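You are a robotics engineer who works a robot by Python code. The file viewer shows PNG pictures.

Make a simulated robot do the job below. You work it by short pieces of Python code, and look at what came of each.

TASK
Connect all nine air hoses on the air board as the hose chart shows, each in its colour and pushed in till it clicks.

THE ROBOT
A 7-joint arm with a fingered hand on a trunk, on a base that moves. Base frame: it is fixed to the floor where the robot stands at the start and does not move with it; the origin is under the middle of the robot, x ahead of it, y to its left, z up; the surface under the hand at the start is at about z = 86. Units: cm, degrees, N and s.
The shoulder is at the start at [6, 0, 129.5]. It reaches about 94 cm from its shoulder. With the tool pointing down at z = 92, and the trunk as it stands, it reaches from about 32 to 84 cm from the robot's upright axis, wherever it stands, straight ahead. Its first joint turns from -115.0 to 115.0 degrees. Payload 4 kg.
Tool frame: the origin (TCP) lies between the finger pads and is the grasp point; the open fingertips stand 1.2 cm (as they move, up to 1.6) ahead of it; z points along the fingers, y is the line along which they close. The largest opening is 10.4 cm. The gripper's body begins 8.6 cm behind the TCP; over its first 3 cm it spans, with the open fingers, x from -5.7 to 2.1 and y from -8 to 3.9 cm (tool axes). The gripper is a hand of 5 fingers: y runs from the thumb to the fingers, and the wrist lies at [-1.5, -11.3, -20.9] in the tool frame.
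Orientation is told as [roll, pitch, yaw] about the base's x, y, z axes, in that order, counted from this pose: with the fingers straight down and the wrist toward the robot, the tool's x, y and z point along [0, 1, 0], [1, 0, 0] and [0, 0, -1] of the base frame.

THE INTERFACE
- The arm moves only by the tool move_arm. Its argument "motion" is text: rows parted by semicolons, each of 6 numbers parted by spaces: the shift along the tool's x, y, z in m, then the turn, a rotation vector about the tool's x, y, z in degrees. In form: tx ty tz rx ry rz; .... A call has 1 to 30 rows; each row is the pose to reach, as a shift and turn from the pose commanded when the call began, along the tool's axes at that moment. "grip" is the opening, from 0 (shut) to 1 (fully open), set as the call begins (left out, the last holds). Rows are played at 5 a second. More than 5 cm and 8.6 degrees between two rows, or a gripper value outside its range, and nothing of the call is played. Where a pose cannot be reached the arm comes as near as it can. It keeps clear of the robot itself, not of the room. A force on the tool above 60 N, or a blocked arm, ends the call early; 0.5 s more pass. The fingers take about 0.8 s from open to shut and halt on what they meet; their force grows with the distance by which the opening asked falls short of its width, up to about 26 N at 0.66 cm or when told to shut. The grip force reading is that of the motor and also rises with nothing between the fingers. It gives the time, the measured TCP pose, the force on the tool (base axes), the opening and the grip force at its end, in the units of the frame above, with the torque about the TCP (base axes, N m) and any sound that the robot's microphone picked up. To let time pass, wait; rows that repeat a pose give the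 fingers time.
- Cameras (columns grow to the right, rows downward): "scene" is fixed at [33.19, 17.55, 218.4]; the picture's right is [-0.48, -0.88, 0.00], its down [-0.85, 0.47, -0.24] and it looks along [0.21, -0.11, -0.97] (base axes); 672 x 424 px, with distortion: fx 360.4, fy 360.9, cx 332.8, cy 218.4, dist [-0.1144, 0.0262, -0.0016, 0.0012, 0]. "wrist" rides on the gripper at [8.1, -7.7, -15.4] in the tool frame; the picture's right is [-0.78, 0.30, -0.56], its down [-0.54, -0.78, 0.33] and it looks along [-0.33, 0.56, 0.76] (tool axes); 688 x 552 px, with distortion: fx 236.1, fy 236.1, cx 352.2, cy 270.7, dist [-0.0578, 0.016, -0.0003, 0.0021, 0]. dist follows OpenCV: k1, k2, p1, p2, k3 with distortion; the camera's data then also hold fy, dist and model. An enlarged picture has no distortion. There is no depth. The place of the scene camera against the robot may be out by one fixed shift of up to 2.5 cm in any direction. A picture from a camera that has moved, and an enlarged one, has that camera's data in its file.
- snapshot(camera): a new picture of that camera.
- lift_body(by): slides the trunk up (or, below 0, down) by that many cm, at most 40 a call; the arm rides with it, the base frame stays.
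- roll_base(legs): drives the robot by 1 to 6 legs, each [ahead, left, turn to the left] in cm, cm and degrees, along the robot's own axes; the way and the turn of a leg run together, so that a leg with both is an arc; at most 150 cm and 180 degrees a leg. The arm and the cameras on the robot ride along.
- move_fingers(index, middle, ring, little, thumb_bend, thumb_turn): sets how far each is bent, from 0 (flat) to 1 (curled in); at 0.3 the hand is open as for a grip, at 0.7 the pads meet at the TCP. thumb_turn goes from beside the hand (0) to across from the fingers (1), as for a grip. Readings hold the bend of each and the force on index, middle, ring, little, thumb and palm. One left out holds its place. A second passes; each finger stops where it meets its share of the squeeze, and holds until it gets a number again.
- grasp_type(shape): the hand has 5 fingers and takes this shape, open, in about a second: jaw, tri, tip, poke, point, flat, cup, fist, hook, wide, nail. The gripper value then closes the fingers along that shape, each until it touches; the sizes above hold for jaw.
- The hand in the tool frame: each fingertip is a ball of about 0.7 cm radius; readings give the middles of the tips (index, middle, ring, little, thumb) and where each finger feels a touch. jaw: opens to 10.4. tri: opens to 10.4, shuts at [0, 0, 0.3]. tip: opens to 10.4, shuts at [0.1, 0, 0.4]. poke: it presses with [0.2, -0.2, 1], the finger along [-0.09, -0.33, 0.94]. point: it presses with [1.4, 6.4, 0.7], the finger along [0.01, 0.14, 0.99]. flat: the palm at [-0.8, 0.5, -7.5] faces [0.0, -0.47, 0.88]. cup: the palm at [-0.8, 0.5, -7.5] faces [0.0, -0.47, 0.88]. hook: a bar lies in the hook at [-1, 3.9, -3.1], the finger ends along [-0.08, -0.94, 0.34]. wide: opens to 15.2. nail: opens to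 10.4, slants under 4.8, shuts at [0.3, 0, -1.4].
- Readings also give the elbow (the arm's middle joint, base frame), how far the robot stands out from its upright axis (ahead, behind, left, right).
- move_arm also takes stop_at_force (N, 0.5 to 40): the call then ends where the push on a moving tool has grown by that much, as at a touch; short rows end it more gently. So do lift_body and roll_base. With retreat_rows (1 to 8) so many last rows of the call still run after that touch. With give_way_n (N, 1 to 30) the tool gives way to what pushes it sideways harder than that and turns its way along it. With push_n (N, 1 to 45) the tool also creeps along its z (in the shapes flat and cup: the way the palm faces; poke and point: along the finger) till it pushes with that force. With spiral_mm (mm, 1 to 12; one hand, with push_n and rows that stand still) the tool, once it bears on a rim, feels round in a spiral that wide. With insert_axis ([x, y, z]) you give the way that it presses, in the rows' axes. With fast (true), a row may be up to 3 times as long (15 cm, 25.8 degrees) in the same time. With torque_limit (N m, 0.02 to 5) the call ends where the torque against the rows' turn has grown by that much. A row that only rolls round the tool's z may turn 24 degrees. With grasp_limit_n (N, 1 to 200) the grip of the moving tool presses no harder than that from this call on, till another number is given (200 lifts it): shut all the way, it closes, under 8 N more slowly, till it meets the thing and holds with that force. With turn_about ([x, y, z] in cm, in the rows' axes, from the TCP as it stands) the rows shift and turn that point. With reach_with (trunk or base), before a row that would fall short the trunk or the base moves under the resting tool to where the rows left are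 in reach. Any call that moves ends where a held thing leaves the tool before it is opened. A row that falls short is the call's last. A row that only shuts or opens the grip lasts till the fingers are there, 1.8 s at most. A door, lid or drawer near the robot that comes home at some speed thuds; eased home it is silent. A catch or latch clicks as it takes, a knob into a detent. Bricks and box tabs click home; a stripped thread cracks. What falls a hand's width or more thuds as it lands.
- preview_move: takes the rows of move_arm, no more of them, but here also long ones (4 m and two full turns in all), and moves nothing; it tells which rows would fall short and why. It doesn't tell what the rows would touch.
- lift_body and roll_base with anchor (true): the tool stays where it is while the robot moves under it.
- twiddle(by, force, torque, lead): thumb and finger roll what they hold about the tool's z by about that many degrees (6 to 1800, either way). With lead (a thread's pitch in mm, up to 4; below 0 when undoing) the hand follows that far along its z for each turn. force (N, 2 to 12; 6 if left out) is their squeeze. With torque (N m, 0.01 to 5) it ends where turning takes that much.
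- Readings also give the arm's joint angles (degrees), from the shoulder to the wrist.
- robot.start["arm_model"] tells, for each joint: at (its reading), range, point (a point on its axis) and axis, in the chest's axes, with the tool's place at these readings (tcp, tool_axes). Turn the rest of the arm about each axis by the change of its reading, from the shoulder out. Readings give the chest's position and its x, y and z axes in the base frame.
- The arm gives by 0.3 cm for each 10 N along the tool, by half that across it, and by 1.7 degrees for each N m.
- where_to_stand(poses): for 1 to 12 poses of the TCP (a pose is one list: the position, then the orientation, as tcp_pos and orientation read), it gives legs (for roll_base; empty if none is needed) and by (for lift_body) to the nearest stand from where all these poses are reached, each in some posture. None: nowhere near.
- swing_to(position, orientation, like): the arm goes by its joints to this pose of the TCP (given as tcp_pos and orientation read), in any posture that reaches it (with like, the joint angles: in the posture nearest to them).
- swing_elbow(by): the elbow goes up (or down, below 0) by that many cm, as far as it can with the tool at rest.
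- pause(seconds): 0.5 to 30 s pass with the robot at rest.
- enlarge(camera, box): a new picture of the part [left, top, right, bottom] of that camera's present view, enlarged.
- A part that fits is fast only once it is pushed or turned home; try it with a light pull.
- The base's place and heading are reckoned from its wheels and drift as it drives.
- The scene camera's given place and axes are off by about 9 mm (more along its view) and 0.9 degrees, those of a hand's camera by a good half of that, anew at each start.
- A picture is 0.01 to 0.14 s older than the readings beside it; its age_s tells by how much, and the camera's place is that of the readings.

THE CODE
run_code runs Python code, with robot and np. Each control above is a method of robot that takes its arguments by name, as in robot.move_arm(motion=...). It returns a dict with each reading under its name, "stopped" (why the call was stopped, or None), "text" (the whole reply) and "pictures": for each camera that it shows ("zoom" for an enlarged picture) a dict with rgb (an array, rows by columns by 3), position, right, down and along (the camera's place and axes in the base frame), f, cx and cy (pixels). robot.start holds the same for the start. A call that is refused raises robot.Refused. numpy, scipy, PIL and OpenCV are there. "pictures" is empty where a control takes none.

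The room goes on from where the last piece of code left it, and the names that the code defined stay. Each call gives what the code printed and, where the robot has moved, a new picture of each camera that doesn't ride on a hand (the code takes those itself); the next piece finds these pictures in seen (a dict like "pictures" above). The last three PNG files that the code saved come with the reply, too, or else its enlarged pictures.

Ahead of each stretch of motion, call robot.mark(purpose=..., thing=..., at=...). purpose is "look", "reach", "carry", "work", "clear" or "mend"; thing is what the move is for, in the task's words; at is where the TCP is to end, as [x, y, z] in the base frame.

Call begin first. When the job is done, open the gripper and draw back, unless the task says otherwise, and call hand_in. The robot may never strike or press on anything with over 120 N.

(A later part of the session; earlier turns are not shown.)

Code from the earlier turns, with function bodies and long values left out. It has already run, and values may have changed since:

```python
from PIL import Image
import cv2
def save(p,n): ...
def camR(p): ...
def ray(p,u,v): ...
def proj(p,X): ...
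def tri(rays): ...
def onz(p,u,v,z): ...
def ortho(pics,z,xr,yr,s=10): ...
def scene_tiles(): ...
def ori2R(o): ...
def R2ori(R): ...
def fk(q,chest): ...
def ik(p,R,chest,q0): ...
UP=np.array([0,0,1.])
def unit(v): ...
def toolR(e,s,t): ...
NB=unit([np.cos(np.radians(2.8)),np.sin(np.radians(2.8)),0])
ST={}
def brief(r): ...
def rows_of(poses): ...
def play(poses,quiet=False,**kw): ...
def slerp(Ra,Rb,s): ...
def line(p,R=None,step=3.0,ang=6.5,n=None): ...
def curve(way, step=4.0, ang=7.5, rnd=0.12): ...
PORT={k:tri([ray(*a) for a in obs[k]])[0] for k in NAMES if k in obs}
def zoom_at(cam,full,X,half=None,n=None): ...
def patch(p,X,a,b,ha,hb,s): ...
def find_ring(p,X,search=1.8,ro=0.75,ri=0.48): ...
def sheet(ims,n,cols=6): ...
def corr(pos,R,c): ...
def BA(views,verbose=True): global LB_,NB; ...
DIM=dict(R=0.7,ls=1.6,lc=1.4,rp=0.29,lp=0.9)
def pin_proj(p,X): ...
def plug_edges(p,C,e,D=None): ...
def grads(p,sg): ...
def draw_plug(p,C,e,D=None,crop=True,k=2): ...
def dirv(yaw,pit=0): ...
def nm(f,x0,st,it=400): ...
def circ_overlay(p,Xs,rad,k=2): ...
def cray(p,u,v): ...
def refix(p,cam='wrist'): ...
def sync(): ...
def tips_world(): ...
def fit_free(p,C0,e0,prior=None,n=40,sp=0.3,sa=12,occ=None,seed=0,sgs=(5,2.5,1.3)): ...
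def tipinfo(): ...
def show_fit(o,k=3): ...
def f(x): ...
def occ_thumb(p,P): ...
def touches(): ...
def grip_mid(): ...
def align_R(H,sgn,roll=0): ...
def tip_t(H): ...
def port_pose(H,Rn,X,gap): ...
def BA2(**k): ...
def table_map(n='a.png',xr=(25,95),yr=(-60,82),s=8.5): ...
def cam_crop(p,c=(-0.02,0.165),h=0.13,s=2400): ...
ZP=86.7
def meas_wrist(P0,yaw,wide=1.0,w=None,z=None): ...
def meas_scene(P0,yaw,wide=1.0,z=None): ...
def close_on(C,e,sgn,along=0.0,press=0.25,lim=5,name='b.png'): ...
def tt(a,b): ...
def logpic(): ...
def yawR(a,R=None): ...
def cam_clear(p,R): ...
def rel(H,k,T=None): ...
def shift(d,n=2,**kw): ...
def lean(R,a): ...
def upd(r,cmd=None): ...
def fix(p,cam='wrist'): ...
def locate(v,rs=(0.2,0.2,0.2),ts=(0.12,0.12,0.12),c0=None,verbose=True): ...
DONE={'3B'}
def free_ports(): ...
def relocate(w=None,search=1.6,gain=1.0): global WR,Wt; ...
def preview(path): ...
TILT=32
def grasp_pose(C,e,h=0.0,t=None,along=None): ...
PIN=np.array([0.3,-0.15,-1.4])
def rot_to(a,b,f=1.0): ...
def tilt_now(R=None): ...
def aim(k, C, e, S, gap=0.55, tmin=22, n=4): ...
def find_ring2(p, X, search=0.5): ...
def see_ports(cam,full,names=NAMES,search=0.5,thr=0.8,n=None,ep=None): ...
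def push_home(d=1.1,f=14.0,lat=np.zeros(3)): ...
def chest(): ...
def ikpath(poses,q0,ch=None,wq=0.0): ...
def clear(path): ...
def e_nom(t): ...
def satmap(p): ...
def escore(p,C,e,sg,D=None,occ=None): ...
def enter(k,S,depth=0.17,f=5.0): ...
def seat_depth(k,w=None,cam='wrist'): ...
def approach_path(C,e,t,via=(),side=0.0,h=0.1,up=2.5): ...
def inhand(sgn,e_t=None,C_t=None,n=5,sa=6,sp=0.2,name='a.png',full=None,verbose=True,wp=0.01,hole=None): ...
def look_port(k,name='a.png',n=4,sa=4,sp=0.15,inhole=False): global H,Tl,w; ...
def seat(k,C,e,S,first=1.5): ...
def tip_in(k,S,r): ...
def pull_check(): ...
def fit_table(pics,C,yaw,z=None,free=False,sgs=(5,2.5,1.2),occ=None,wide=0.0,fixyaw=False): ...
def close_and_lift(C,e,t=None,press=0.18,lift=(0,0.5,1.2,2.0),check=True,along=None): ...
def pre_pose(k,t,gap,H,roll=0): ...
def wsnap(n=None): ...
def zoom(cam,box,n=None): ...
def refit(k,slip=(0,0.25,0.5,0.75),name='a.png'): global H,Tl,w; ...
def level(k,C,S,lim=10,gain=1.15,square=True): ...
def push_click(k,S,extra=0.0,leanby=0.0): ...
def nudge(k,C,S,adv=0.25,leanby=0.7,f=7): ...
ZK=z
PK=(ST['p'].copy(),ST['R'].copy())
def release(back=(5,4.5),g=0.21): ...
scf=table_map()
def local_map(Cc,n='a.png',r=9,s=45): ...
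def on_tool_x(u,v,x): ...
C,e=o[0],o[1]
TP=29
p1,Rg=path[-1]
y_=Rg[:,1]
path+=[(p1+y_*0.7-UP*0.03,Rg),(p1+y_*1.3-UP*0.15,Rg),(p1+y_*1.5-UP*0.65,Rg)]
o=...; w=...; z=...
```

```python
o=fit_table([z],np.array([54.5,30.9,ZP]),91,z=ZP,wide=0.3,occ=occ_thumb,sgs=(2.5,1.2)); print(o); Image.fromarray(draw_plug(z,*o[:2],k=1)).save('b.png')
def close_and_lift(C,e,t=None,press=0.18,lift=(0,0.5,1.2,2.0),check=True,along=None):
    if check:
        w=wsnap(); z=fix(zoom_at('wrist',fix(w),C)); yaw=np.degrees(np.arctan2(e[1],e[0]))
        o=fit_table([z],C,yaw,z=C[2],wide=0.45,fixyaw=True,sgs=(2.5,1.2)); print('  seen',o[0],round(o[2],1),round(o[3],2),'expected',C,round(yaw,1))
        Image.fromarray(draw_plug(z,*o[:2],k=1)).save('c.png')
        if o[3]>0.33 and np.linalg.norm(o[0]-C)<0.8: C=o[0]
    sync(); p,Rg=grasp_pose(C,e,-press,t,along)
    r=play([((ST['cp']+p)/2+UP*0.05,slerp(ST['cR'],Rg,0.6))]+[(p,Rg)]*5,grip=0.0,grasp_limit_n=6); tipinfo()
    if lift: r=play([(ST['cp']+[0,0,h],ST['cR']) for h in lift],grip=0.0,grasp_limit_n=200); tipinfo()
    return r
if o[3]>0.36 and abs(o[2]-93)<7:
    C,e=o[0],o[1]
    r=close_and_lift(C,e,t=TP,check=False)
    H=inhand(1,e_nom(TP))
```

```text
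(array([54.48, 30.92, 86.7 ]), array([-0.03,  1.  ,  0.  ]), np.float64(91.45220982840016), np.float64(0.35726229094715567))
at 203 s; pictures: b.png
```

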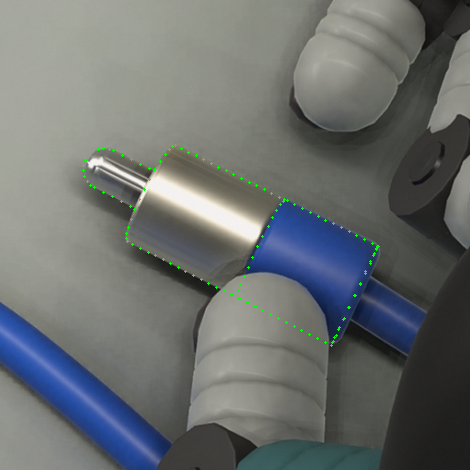

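```python
C,e=o[0]+np.array([0.12,0,0]),o[1]
r=close_and_lift(C,e,t=TP,check=False)
H=inhand(1,e_nom(TP))
```

```text
t 204.9 p [54.98, 30.59, 85.55] o [28.9, 0.0, 1.6] F [-1.0, -1.1, 3.8] w 0.72 gf 5.2 ff [7.7, 0.1, 0.0, 0.0, 7.2, 0.0] q [-32.0, 80.2, -42.6, 121.1, 144.5, 78.9, -102.5] stop None ['mean force: [-0.21, -1.56, 4.22]', 'touch: [[0.35, 0.46, -1.22], -, -, -, [0.17, -0.78, -1.4]]', "joints allow a turn about the tool's z of: [360.0, -90.0]"]
  tips tool [0.3, 0.95, -1.31] [0.32, -1.35, -1.48] world [55.72 30.27 86.84] [53.42 30.14 87.  ] gap 2.31 bend [0.75, 0.99, 1.0, 1.0, 0.5, 1.0]
t 206.2 p [55.09, 30.49, 87.2] o [28.9, 0.0, 1.7] F [0.1, -0.6, -0.7] w 0.45 gf 26.1 ff [23.9, 0.0, 0.1, 0.0, 23.4, 0.0] q [-33.2, 77.9, -44.5, 122.8, 142.6, 79.1, -101.3] stop None ['touch: [[0.48, 0.47, -1.01], -, -, -, [0.38, -0.9, -1.07]]', "joints allow a turn about the tool's z of: [360.0, -90.0]"]
  tips tool [0.52, 0.88, -1.24] [0.19, -1.27, -1.53] world [55.76 30.39 88.54] [53.62 29.9  88.63] gap 2.19 bend [0.75, 1.0, 1.0, 1.0, 0.5, 1.0]
  C [54.64 30.94 88.46] yaw 91.9 pitch 1.3 score 0.422 tool [ 0.76 -0.27 -0.94] [ 0.89 -0.    0.46]
at 206 s; pictures: scene, a.png
```

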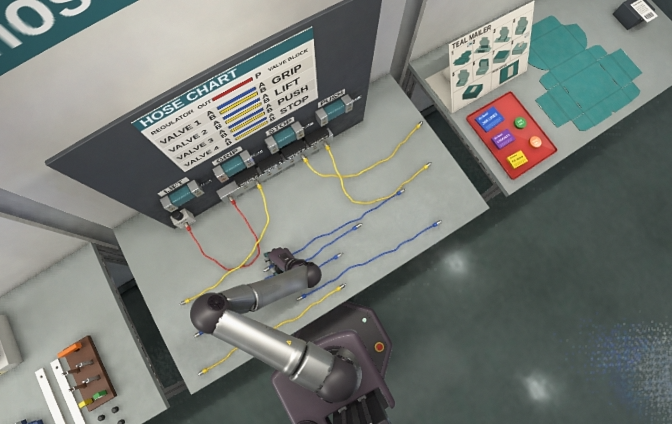

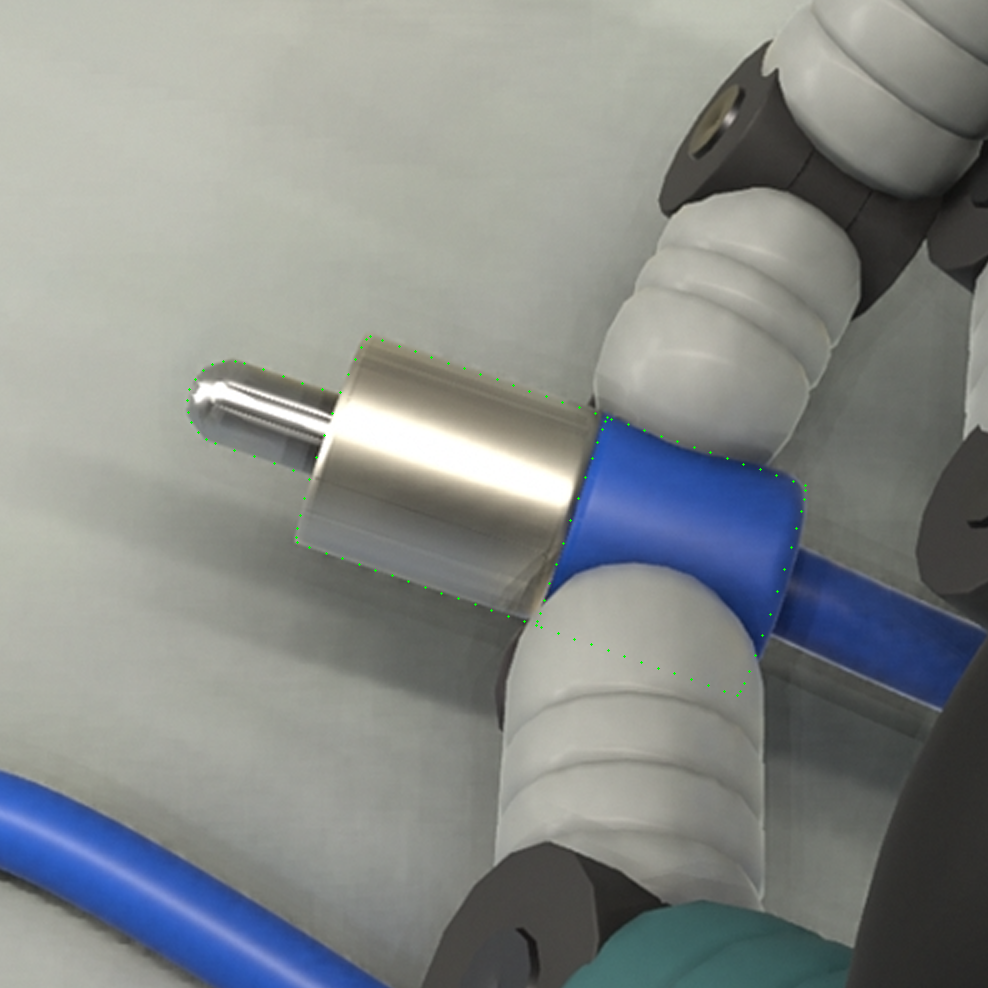

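```python
K='3A'; pp,Rn=pre_pose(K,30,1.3,H,roll=-8); sync(); print(Rn[:,1])
path=curve([(np.array([61,26,92.5]),slerp(ST['cR'],Rn,0.3)),(np.array([71,12,96]),slerp(ST['cR'],Rn,0.82)),(pp-NB*3+[0,0.3,1.2],Rn),(pp,Rn)],step=3.2,ang=6.5)
if Rn[2,1]>0 and preview(path) and clear(path)>1.5:
    robot.mark(purpose='carry',thing='blue hose to valve 3 A',at=(pp+NB*2.1).tolist())
    r=play(path); tipinfo()
    C_,e_,S_=look_port(K,sa=8,n=5); save(w,'b.png')
```

```text
[ 0.05 -0.99  0.14]
18 ['every row is in reach']
  clearance to face plane: camera 2.8 wrist 9.5 hand 3.6
t 210.4 p [81.05, 4.46, 93.07] o [30.2, -7.9, -87.8] F [0.7, 1.1, -0.6] w 0.43 gf 25.6 ff [23.7, 0.0, 0.0, 0.0, 23.5, 0.1] q [-16.6, 74.5, -40.8, 76.7, 137.2, -13.9, -31.7] stop None ['touch: [[0.45, 0.44, -1.06], -, -, -, [0.4, -0.96, -1.01]]', "joints allow a turn about the tool's z of: [270.0, -30.0]"]
  tips tool [0.52, 0.88, -1.24] [0.19, -1.27, -1.53] world [80.67  3.77 94.51] [80.16  5.9  94.3 ] gap 2.19 bend [0.75, 1.0, 1.0, 1.0, 0.5, 1.0]
  locate ['3A', '2B', '2A', '4A'] [-0.07 -0.    0.14  0.02 -0.02 -0.01] res 0.16
  inhand [ 0.78 -0.28 -0.96] [0.91 0.   0.41] 0.428
  S rel port (in,left,up) [-1.34 -0.29  0.38] C [-3.64 -0.28  0.13] yaw -0.1 pitch 6.0
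at 211 s; pictures: scene, a.png, b.png
```

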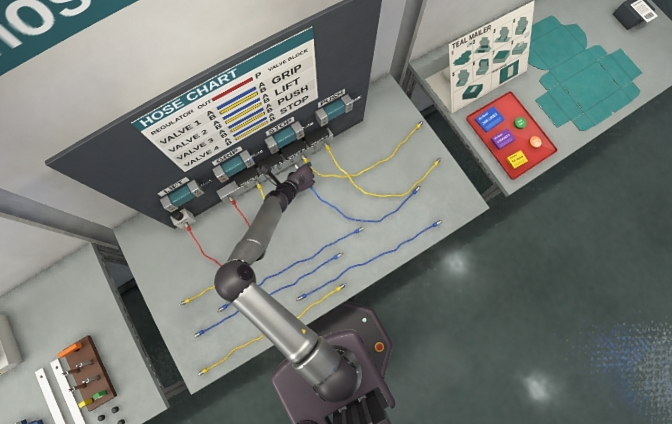

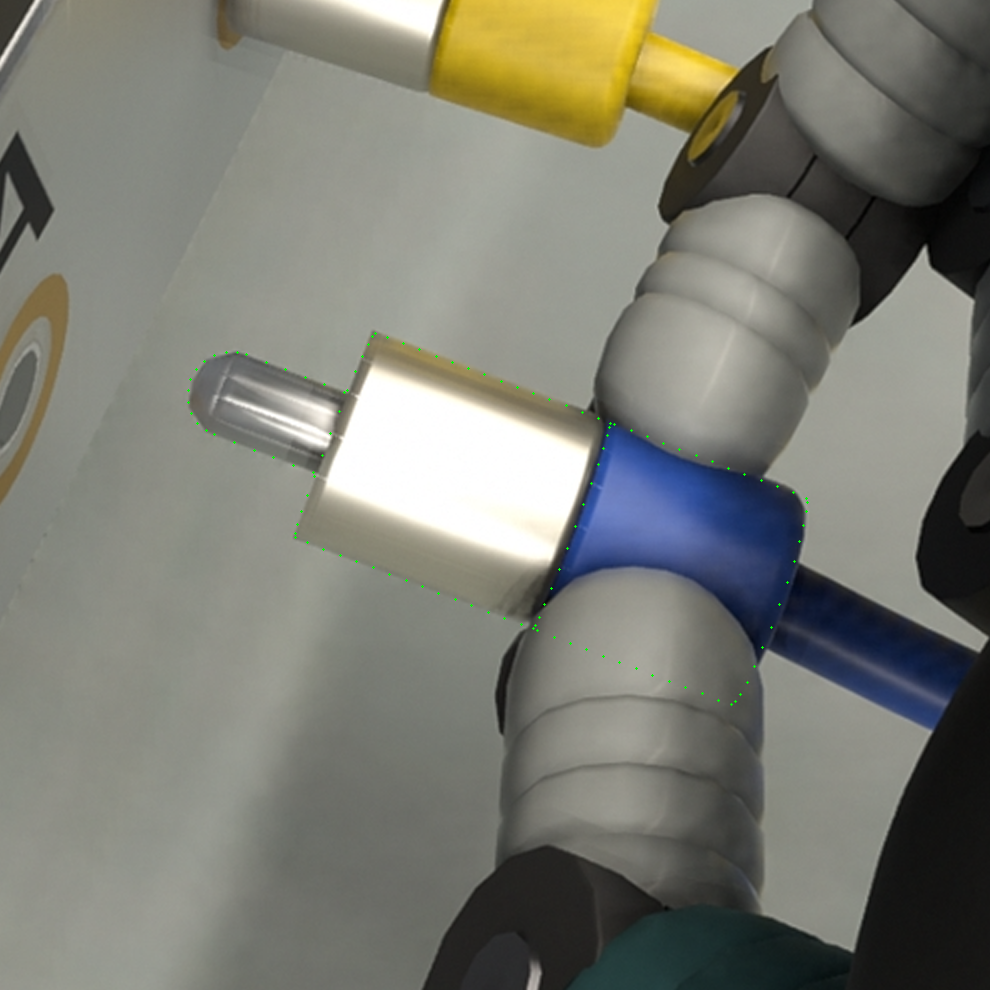

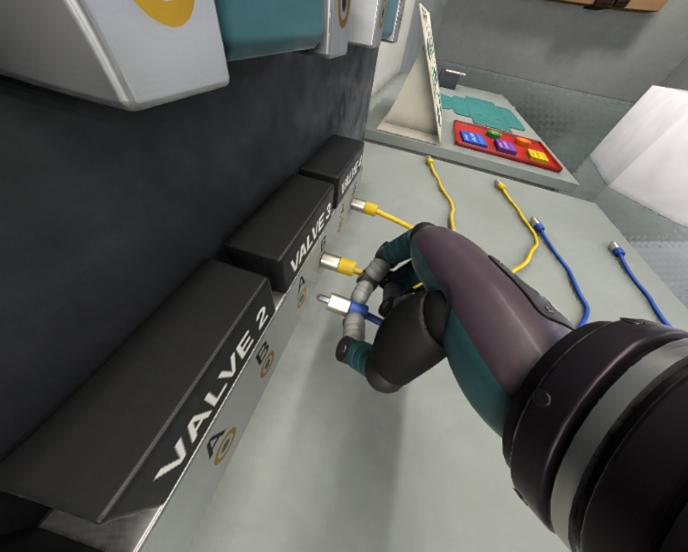

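```python
def push_click(k,S,C=None,extra=0.0,leanby=0.0,ff=(0.12,0.08)):
    F=-np.array(ST['r']['contact_force'])@NB; d=(0.72-(S-PORT[k])@NB)+0.15+0.05*(16-F)+extra
    p0=ST['cp'].copy(); R0_=ST['cR'].copy(); piv=grip_mid(); pw=p0+R0_@piv; n=int(np.ceil(d/0.17)); ps=[]
    yl=-unit(R0_[:,1]-NB*(R0_[:,1]@NB)); ul=np.cross(NB,yl); lat0=np.zeros(3)
    if C is not None: off=C-S; lat0=-(off-NB*(off@NB))
    for i in range(1,n+1):
        R=lean(R0_,leanby*min(1,max(0,2*i/n-0.7))); ps.append((pw+NB*d*i/n+lat0*min(1,i/2)+(yl*ff[0]+ul*ff[1])*min(1,1.4*i/n)-R@piv,R))
    r=play(ps,grip=0.0,grasp_limit_n=200,stop_at_force=max(8,21-F)); snap='snap' in r['text']
    F=-np.array(r['contact_force'])@NB
    if not snap and F<15 and not r['stopped']:
        r=push_home(0.3,8); snap='snap' in r['text']
    w=wsnap(); zoom_at('wrist',fix(w),PORT[k]-NB*1.5,n='b.png'); clear([(ST['p'],ST['R'])])
    if snap:
        r=pull_check(); w=wsnap(); Image.fromarray(seat_depth(k,w)).save('c.png')
    return snap
def offs(C,S): off=C-S; return np.linalg.norm(off-NB*(off@NB))
def plug_in(k,S,leanby=0.7):
    global C_,e_,S_
    robot.mark(purpose='work',thing='hose plug into port '+k,at=(ST['p']+NB*(0.72-(S-PORT[k])@NB)).tolist())
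    r=enter(k,S); C_,e_,S_=look_port(k,inhole=True)
    if not tip_in(k,S_,r): return False
    for i in range(2):
        if offs(C_,S_)<0.15: break
        r=level(k,C_,S_,lim=12); C_,e_,S_=refit(k,slip=(0,0.2))
        if (S_-PORT[k])@NB<-0.12 or H['s']<0.25: print('  lost the hole?'); return False
    if offs(C_,S_)>0.2: return False
    if push_click(k,S_,C_,leanby=leanby): return True
    C_,e_,S_=refit(k,slip=(0,0.25,0.5)); return False
ok=plug_in(K,S_); print(ok)
```

```text
t 212.2 p [82.43, 4.59, 92.54] o [30.1, -7.9, -87.8] F [-2.5, 0.2, -0.8] w 0.43 gf 25.9 ff [24.1, 0.0, 0.0, 0.1, 23.7, 0.1] q [-15.0, 75.2, -38.7, 73.3, 137.1, -16.3, -32.9] stop None ['touch: [[0.35, 0.52, -1.01], -, -, -, [0.37, -0.92, -1.01]]', "joints allow a turn about the tool's z of: [270.0, -30.0]"]
  locate ['3A', '2B', '2A', '4A'] [-0.16 -0.03 -0.    0.   -0.03  0.18] res 0.20
  inhand [ 0.77 -0.25 -0.9 ] [ 0.93 -0.04  0.37] 0.374
  S rel port (in,left,up) [-0.04  0.01 -0.  ] C [-2.33 -0.09 -0.32] yaw 2.6 pitch 7.8
  tip in: True
t 214.7 p [82.56, 4.9, 93.05] o [30.3, -8.2, -86.9] F [-0.2, -0.1, 1.1] w 0.03 gf 9.1 ff [0.0, 0.0, 0.1, 0.0, 0.0, 0.0] q [-15.7, 74.8, -39.5, 74.0, 136.5, -15.4, -32.5] stop stopped in row 4: the held thing left the tool; the commanded pose is now the measured one ["joints allow a turn about the tool's z of: [270.0, -30.0]", 'stopped in row 4: the held thing left the tool; the commanded pose is now the measured one']
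  locate ['3A', '2B', '2A', '4A'] [-0.05 -0.01  0.05  0.05  0.05  0.08] res 0.21
  inhand [ 0.82  0.06 -1.  ] [ 0.78 -0.06  0.63] 0.09
  S rel port (in,left,up) [ 0.06 -0.   -0.  ] C [-2.22 -0.1   0.36] yaw 2.5 pitch -9.0
  lost the hole?
False
at 215 s; pictures: scene, a.png
```

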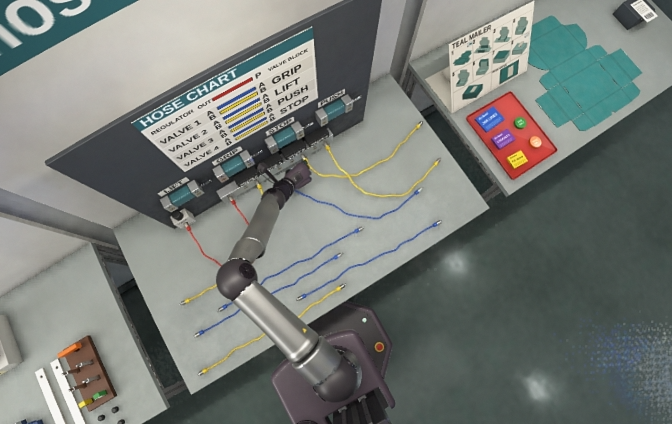

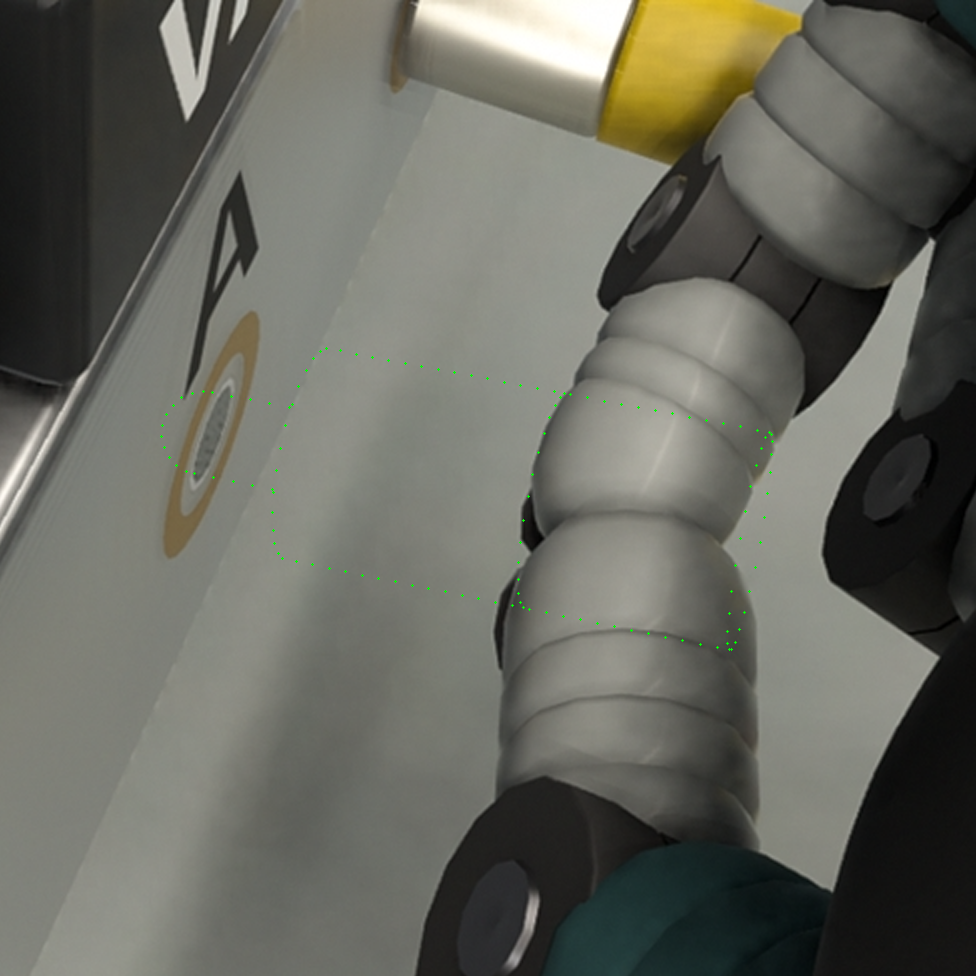

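```python
w=wsnap('b.png')
scf=table_map()
```

```text
at 215 s; pictures: b.png, a.png
```

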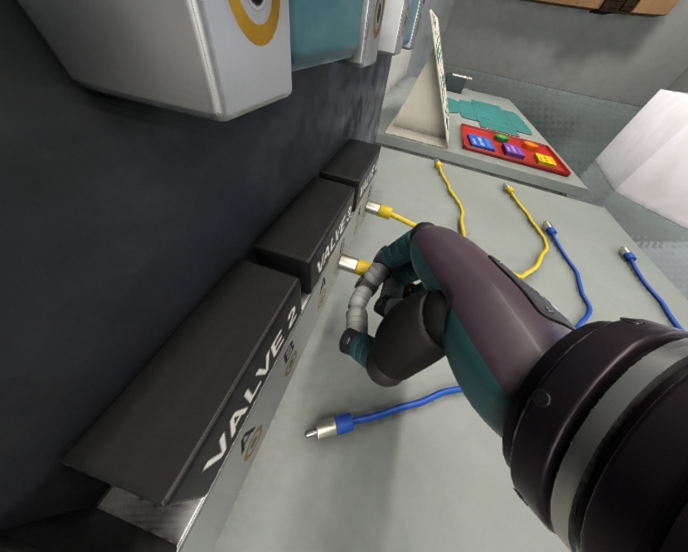

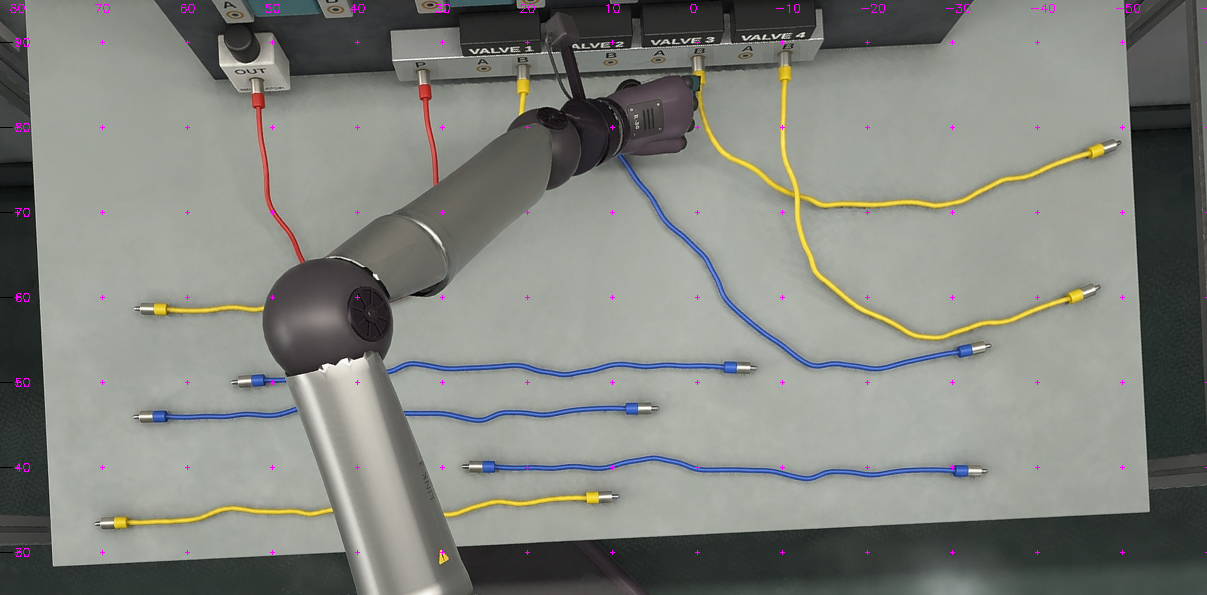

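```python
wf=fix(w); P0=onz(wf,334,426,ZP); a=onz(wf,310,434,ZP)-onz(wf,352,422,ZP); print(P0,np.degrees(np.arctan2(a[1],a[0])))
o,z_=meas_wrist(P0,np.degrees(np.arctan2(a[1],a[0])),wide=0.6,w=w); Tl=locate(see_ports('wrist',w,names=['3A','2B','2A'])); C=Tl[0]@o[0]+Tl[1]; C[2]=ZP; e=o[1]; print(o,C)
Image.fromarray(draw_plug(z_,*o[:2])).save('a.png')
TP=34
p,Rg=grasp_pose(C,e,h=0.1,t=TP)
HP={'idxDIP':([0.3,3.4,-1.7],.8),'idxPIP':([0.4,5.0,-3.6],.85),'idxMCP':([1.0,3.3,-7.5],1.3),'midPIP':([-1,2.6,-3.1],.8),'thIP':([0.2,-4.3,-3],.9),'idxtip':([0.2,1.9,-1.3],.7)}
for k_,(a,rr) in HP.items(): X=p+Rg@a; print(k_,X,'face clearance %.1f top %.1f'%((PORT['2B']-X)@NB-rr,X[2]+rr))
```

```text
[80.5  11.65 86.7 ] 34.91518455137055
  locate ['3A', '2B', '2A'] [-0.07 -0.01  0.07  0.06  0.06  0.05] res 0.23
(array([80.39, 11.59, 86.7 ]), array([0.82, 0.57, 0.  ]), np.float64(34.909171618745106), np.float64(0.5268084291968578)) [80.44 11.64 86.7 ]
idxDIP [81.97  8.37 87.3 ] face clearance 1.9 top 88.1
idxPIP [82.08  6.5  88.93] face clearance 1.8 top 89.8
idxMCP [79.73  6.93 92.5 ] face clearance 3.7 top 93.8
midPIP [79.98  7.96 87.73] face clearance 3.9 top 88.5
thIP [76.9  14.22 88.32] face clearance 6.5 top 89.2
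idxtip [81.22  9.68 86.91] face clearance 2.6 top 87.6
at 215 s; pictures: a.png
```

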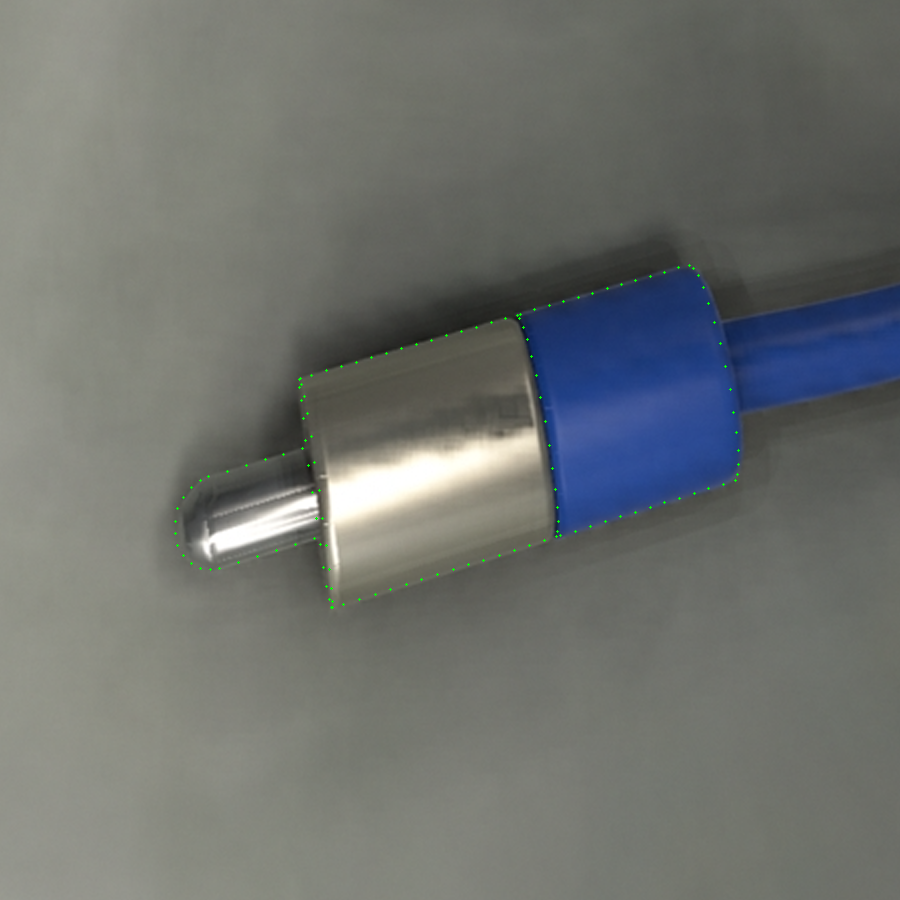

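```python
ALONG=-0.35
p,Rg=grasp_pose(C,e,h=0.1,t=TP); sync()
path=curve([(ST['cp']+[-1.5,1.8,0.3],slerp(ST['cR'],Rg,0.15)),(p+[-0.8,-0.5,3.8],slerp(ST['cR'],Rg,0.92)),(p+[0,0,1.7],Rg),(p,Rg)],step=3)
if preview(path) and clear(path)>0.5:
    robot.mark(purpose='mend',thing='dropped blue hose plug',at=p.tolist())
    r=play(path,grip=0.22); tipinfo()
    if not r['stopped'] and np.linalg.norm(ST['p']-path[-1][0])<0.6:
        r=close_and_lift(C,e,t=TP)
        H=inhand(1,e_nom(TP))
```

```text
8 ['every row is in reach']
  clearance to face plane: camera 2.3 wrist 9.2 hand 1.3
t 217.2 p [81.03, 11.73, 85.74] o [34.1, 0.0, -54.9] F [0.8, -0.4, 1.0] w 2.18 gf 0.0 ff [0.0, 0.1, 0.0, 0.1, 0.0, 0.0] q [-23.6, 93.5, -59.3, 81.3, 149.7, 33.9, -36.8] stop None ["joints allow a turn about the tool's z of: [20.0, -10.0]"]
  tips tool [0.16, 1.82, -1.3] [0.32, -1.9, -1.5] world [81.36  9.91 86.91] [79.24 12.96 87.16] gap 3.73 bend [0.71, 0.93, 0.95, 0.96, 0.5, 1.0]
  seen [80.36 11.6  86.7 ] 34.9 0.56 expected [80.44 11.64 86.7 ] 34.9
t 219.1 p [80.74, 11.63, 85.48] o [34.1, -0.1, -55.3] F [-0.3, 0.1, 3.3] w 0.8 gf 6.4 ff [7.0, 0.0, 0.2, 0.0, 7.2, 0.0] q [-23.8, 93.8, -59.2, 81.5, 150.3, 33.6, -36.8] stop None ['mean force: [0.98, -0.29, 3.72]', 'touch: [[0.31, 0.47, -1.25], -, -, -, [0.2, -0.81, -1.4]]', "joints allow a turn about the tool's z of: [20.0, -10.0]"]
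  tips tool [0.43, 0.99, -1.39] [0.28, -1.37, -1.61] world [80.73 10.59 86.87] [79.18 12.39 86.97] gap 2.37 bend [0.75, 0.99, 1.0, 1.0, 0.5, 1.0]
t 220.5 p [80.83, 11.45, 87.23] o [34.1, 0.0, -55.3] F [-0.2, -0.8, 0.4] w 0.58 gf 11.5 ff [11.2, 0.1, 0.0, 0.0, 11.3, 0.1] q [-23.9, 91.3, -59.5, 83.2, 147.8, 34.2, -36.2] stop None ['touch: [[0.45, 0.48, -1.15], -, -, -, [0.38, -0.76, -1.34]]', "joints allow a turn about the tool's z of: [20.0, -20.0]"]
  tips tool [0.53, 0.89, -1.35] [0.29, -1.27, -1.52] world [80.85 10.55 88.65] [79.38 12.16 88.65] gap 2.18 bend [0.75, 1.0, 1.0, 1.0, 0.5, 1.0]
  C [80.23 11.47 88.53] yaw 37.3 pitch 1.0 score 0.473 tool [ 0.46 -0.23 -1.24] [ 0.84 -0.05  0.55]
at 220 s; pictures: scene, c.png, a.png
```

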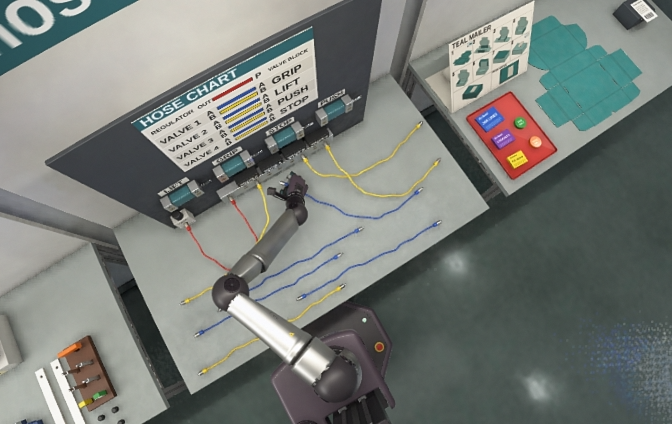

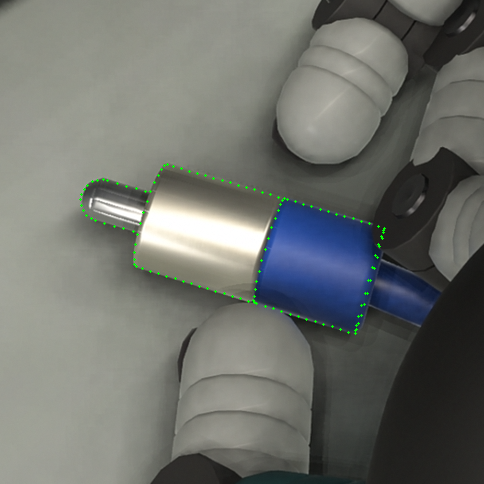

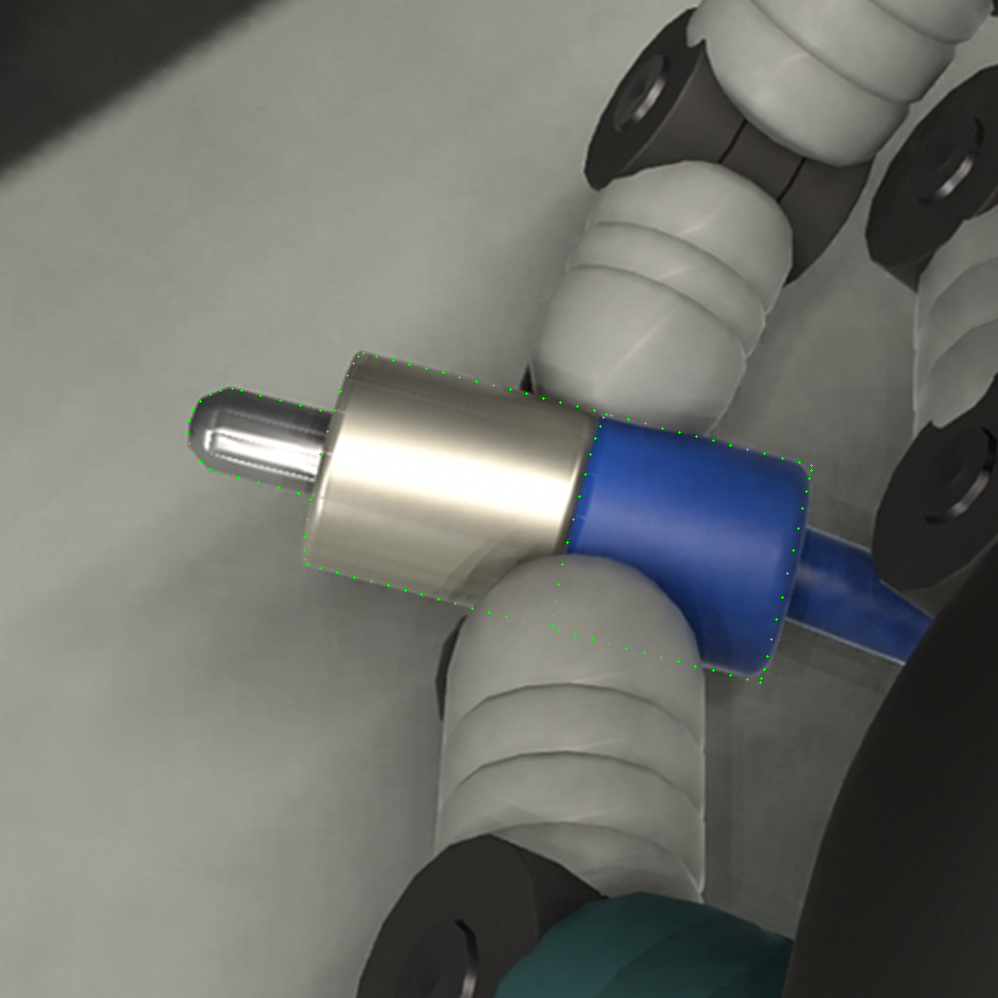

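```python
scf=table_map()
```

```text
at 220 s; pictures: a.png
```

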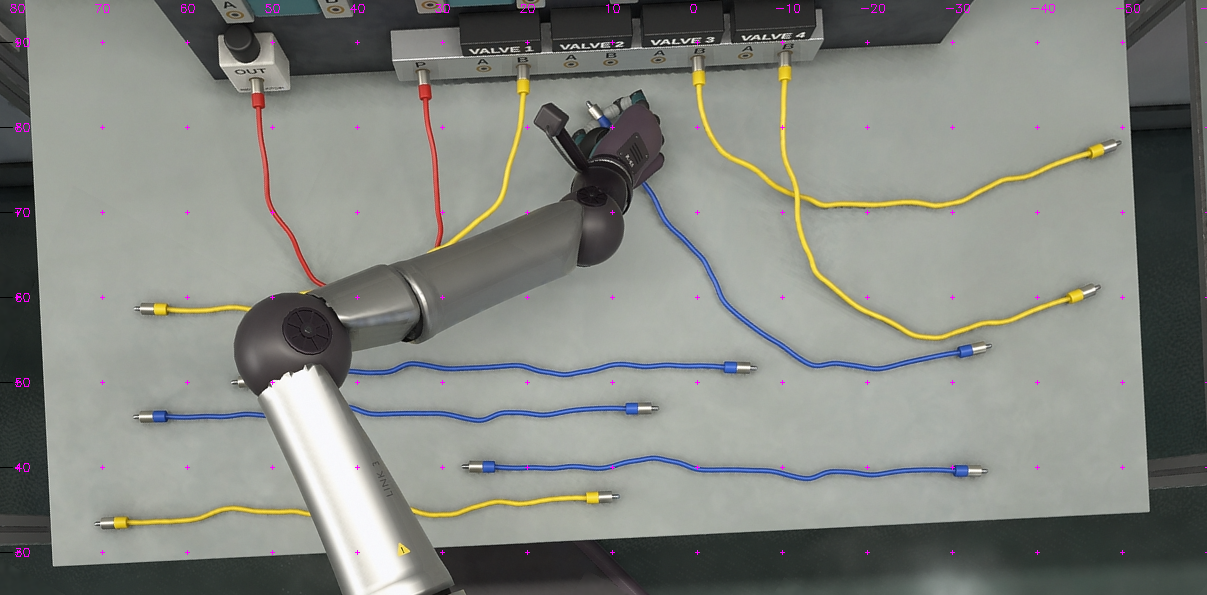

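```python
K='3A'
pp,Rn=pre_pose(K,32,1.3,H,roll=-8); sync()
path=curve([(ST['cp']+[-2.0,-1.5,2.5],slerp(ST['cR'],Rn,0.35)),(pp-NB*1.6+UP*0.1,slerp(ST['cR'],Rn,0.9)),(pp,Rn)],step=3.2,ang=6.5)
print(pp,R2ori(Rn)); preview(path); clear(path)
for p,R in path: print(p,R2ori(R),'tip',p+R@tip_t(H))
print([np.round(q) for q,e in ikpath(path,ST['r']['joint angles'])][-1])
print(DIM,PIN,ALONG,TILT)
```

```text
[81.45  4.72 92.93] [ 32.38  -7.99 -89.86]
8 ['every row is in reach']
  clearance to face plane: camera 2.7 wrist 9.2 hand 1.7
[80.36 11.26 87.57] [ 34.04  -0.29 -56.92] tip [82.06 12.8  88.88]
[79.6  10.68 88.53] [ 33.54  -1.3  -61.58] tip [81.42 12.1  89.82]
[78.92  9.82 89.64] [ 33.05  -2.55 -67.12] tip [80.87 11.09 90.9 ]
[78.98  8.47 90.66] [ 32.69  -3.86 -72.71] tip [81.04  9.57 91.9 ]
[79.33  6.91 91.63] [ 32.45  -5.2  -78.3 ] tip [81.49  7.83 92.85]
[79.82  5.45 92.53] [ 32.34  -6.54 -83.87] tip [82.06  6.19 93.73]
[80.9   4.77 92.92] [ 32.36  -7.65 -88.44] tip [83.19  5.35 94.12]
[81.45  4.72 92.93] [ 32.38  -7.99 -89.86] tip [83.75  5.26 94.13]
[-19.  78. -44.  75. 144. -14. -32.]
{'R': 0.69, 'ls': 1.6, 'lc': 1.33, 'rp': 0.27, 'lp': 0.985} [ 0.3  -0.15 -1.4 ] -0.35 32
at 220 s; pictures: scene
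```

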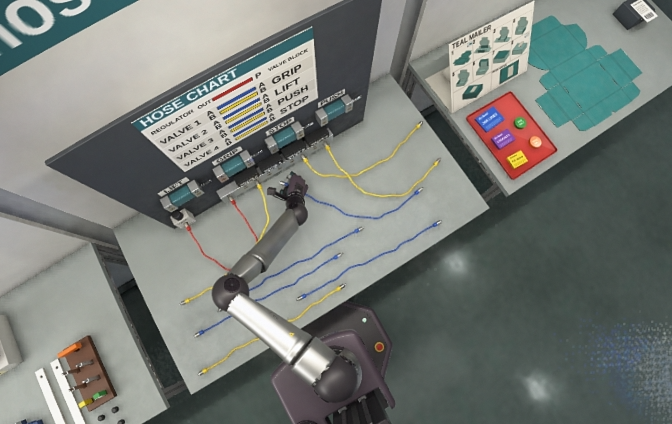

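```python
robot.mark(purpose='carry',thing='blue hose plug to valve 3 port A',at=[float(a) for a in pp])
r=play(path); C_,e_,S_=look_port(K,sa=8,n=5)
Image.fromarray(w['rgb']).save('b.png')
```

```text
t 222.5 p [81.68, 4.75, 93.16] o [32.2, -7.9, -90.0] F [-0.2, -0.7, -0.5] w 0.6 gf 11.9 ff [11.1, 0.0, 0.1, 0.0, 11.3, 0.1] q [-17.8, 76.0, -41.9, 75.8, 138.0, -14.9, -28.4] stop None ['touch: [[0.4, 0.58, -1.19], -, -, -, [0.43, -0.76, -1.3]]', "joints allow a turn about the tool's z of: [270.0, -30.0]"]
  locate ['3A', '2B', '2A', '4A'] [0.11 0.01 0.14 0.18 0.04 0.02] res 0.19
  inhand [ 0.46 -0.23 -1.23] [ 0.85 -0.06  0.52] 0.438
  S rel port (in,left,up) [-1.25  0.08  0.35] C [-3.57  0.06  0.33] yaw 0.7 pitch 0.6
at 223 s; pictures: scene, a.png, b.png
```

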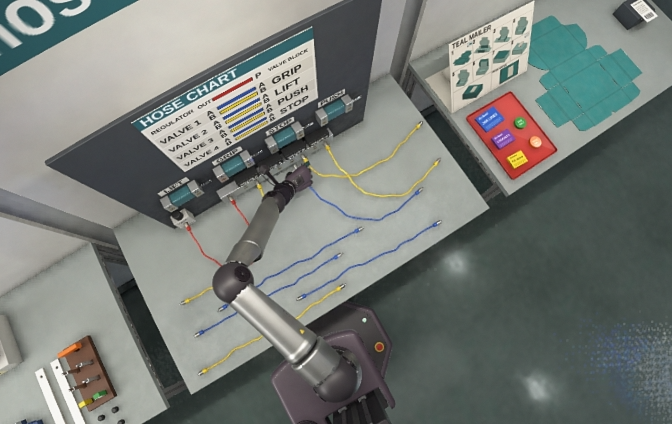

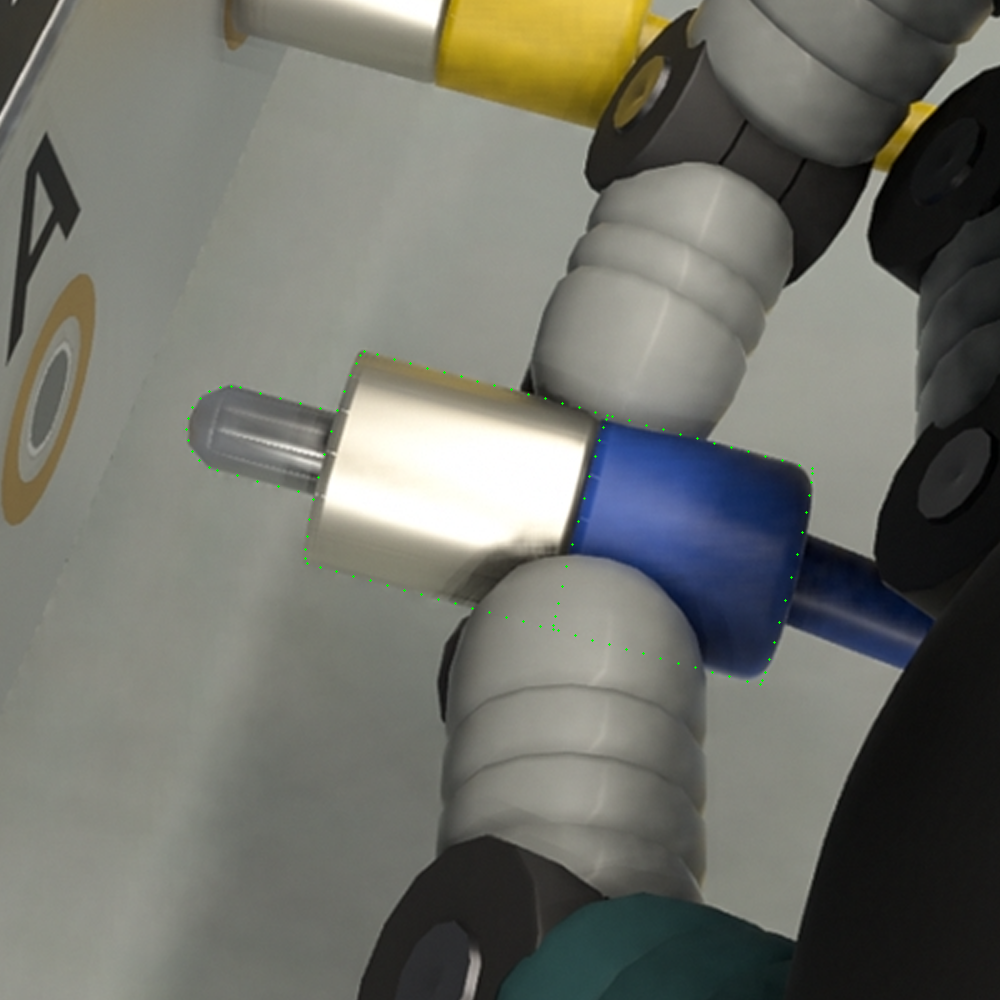

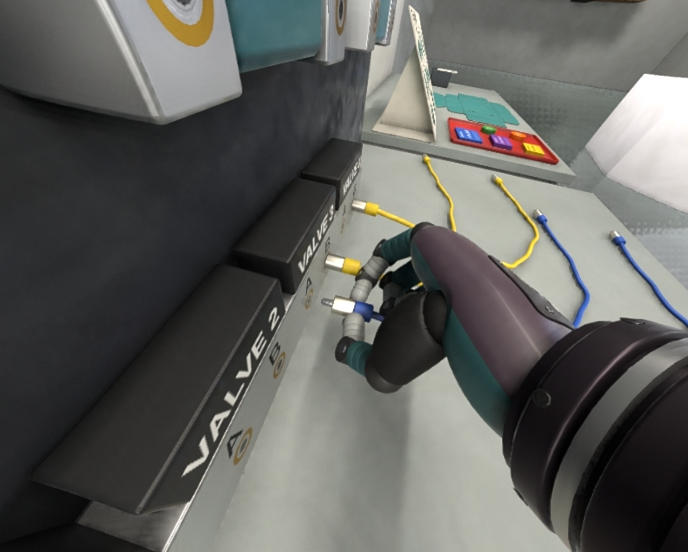

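```python
robot.mark(purpose='work',thing='push blue plug into valve 3 port A',at=[float(a) for a in pp+NB*2.0])
r=enter(K,S_); C_,e_,S_=look_port(K,inhole=True)
if tip_in(K,S_,r):
    ok=push_click(K,S_,C_,leanby=0.7); print('snap',ok)
```

```text
t 224.8 p [82.98, 4.72, 92.77] o [32.2, -7.8, -89.9] F [-2.6, 0.5, -1.2] w 0.6 gf 25.8 ff [19.9, 0.0, 0.0, 0.0, 19.7, 0.0] q [-15.7, 76.7, -39.7, 71.9, 137.9, -17.3, -29.8] stop None ['touch: [[0.43, 0.42, -1.02], -, -, -, [0.4, -0.83, -1.21]]', "joints allow a turn about the tool's z of: [270.0, -30.0]"]
  locate ['3A', '2B', '2A', '4A'] [ 0.07  0.02  0.08  0.1   0.06 -0.06] res 0.22
  inhand [ 0.3  -0.12 -1.1 ] [ 0.91 -0.08  0.42] 0.392
  S rel port (in,left,up) [0.   0.01 0.  ] C [-2.3  -0.1  -0.27] yaw 2.7 pitch 6.8
  tip in: True
t 227.5 p [83.79, 4.84, 92.98] o [32.7, -8.2, -90.1] F [-15.0, -1.0, -2.8] w 0.59 gf 25.9 ff [25.2, 0.0, 0.1, 0.0, 25.3, 0.0] q [-14.8, 77.2, -38.7, 69.3, 137.6, -19.2, -30.0] stop None ['touch: [[0.37, 0.6, -1.23], -, -, -, [0.36, -0.85, -1.24]]', "joints allow a turn about the tool's z of: [270.0, -30.0]", 'heard: snap']
  clearance to face plane: camera 0.4 wrist 6.9 hand 0.7
t 229.4 p [83.71, 5.0, 92.81] o [32.9, -8.2, -89.8] F [1.9, -2.3, -2.3] w 0.55 gf 26.6 ff [25.4, 0.0, 0.1, 0.0, 22.0, 0.0] q [-16.1, 77.1, -40.5, 71.0, 139.5, -17.5, -30.5] stop None ['touch: [[0.5, 0.49, -1.02], -, -, -, [0.4, -0.82, -1.18]]', "joints allow a turn about the tool's z of: [270.0, -30.0]"]
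  3A wrist gap 0.03 side 0.09 score 0.31
snap True
at 230 s; pictures: scene, a.png, b.png, c.png
```

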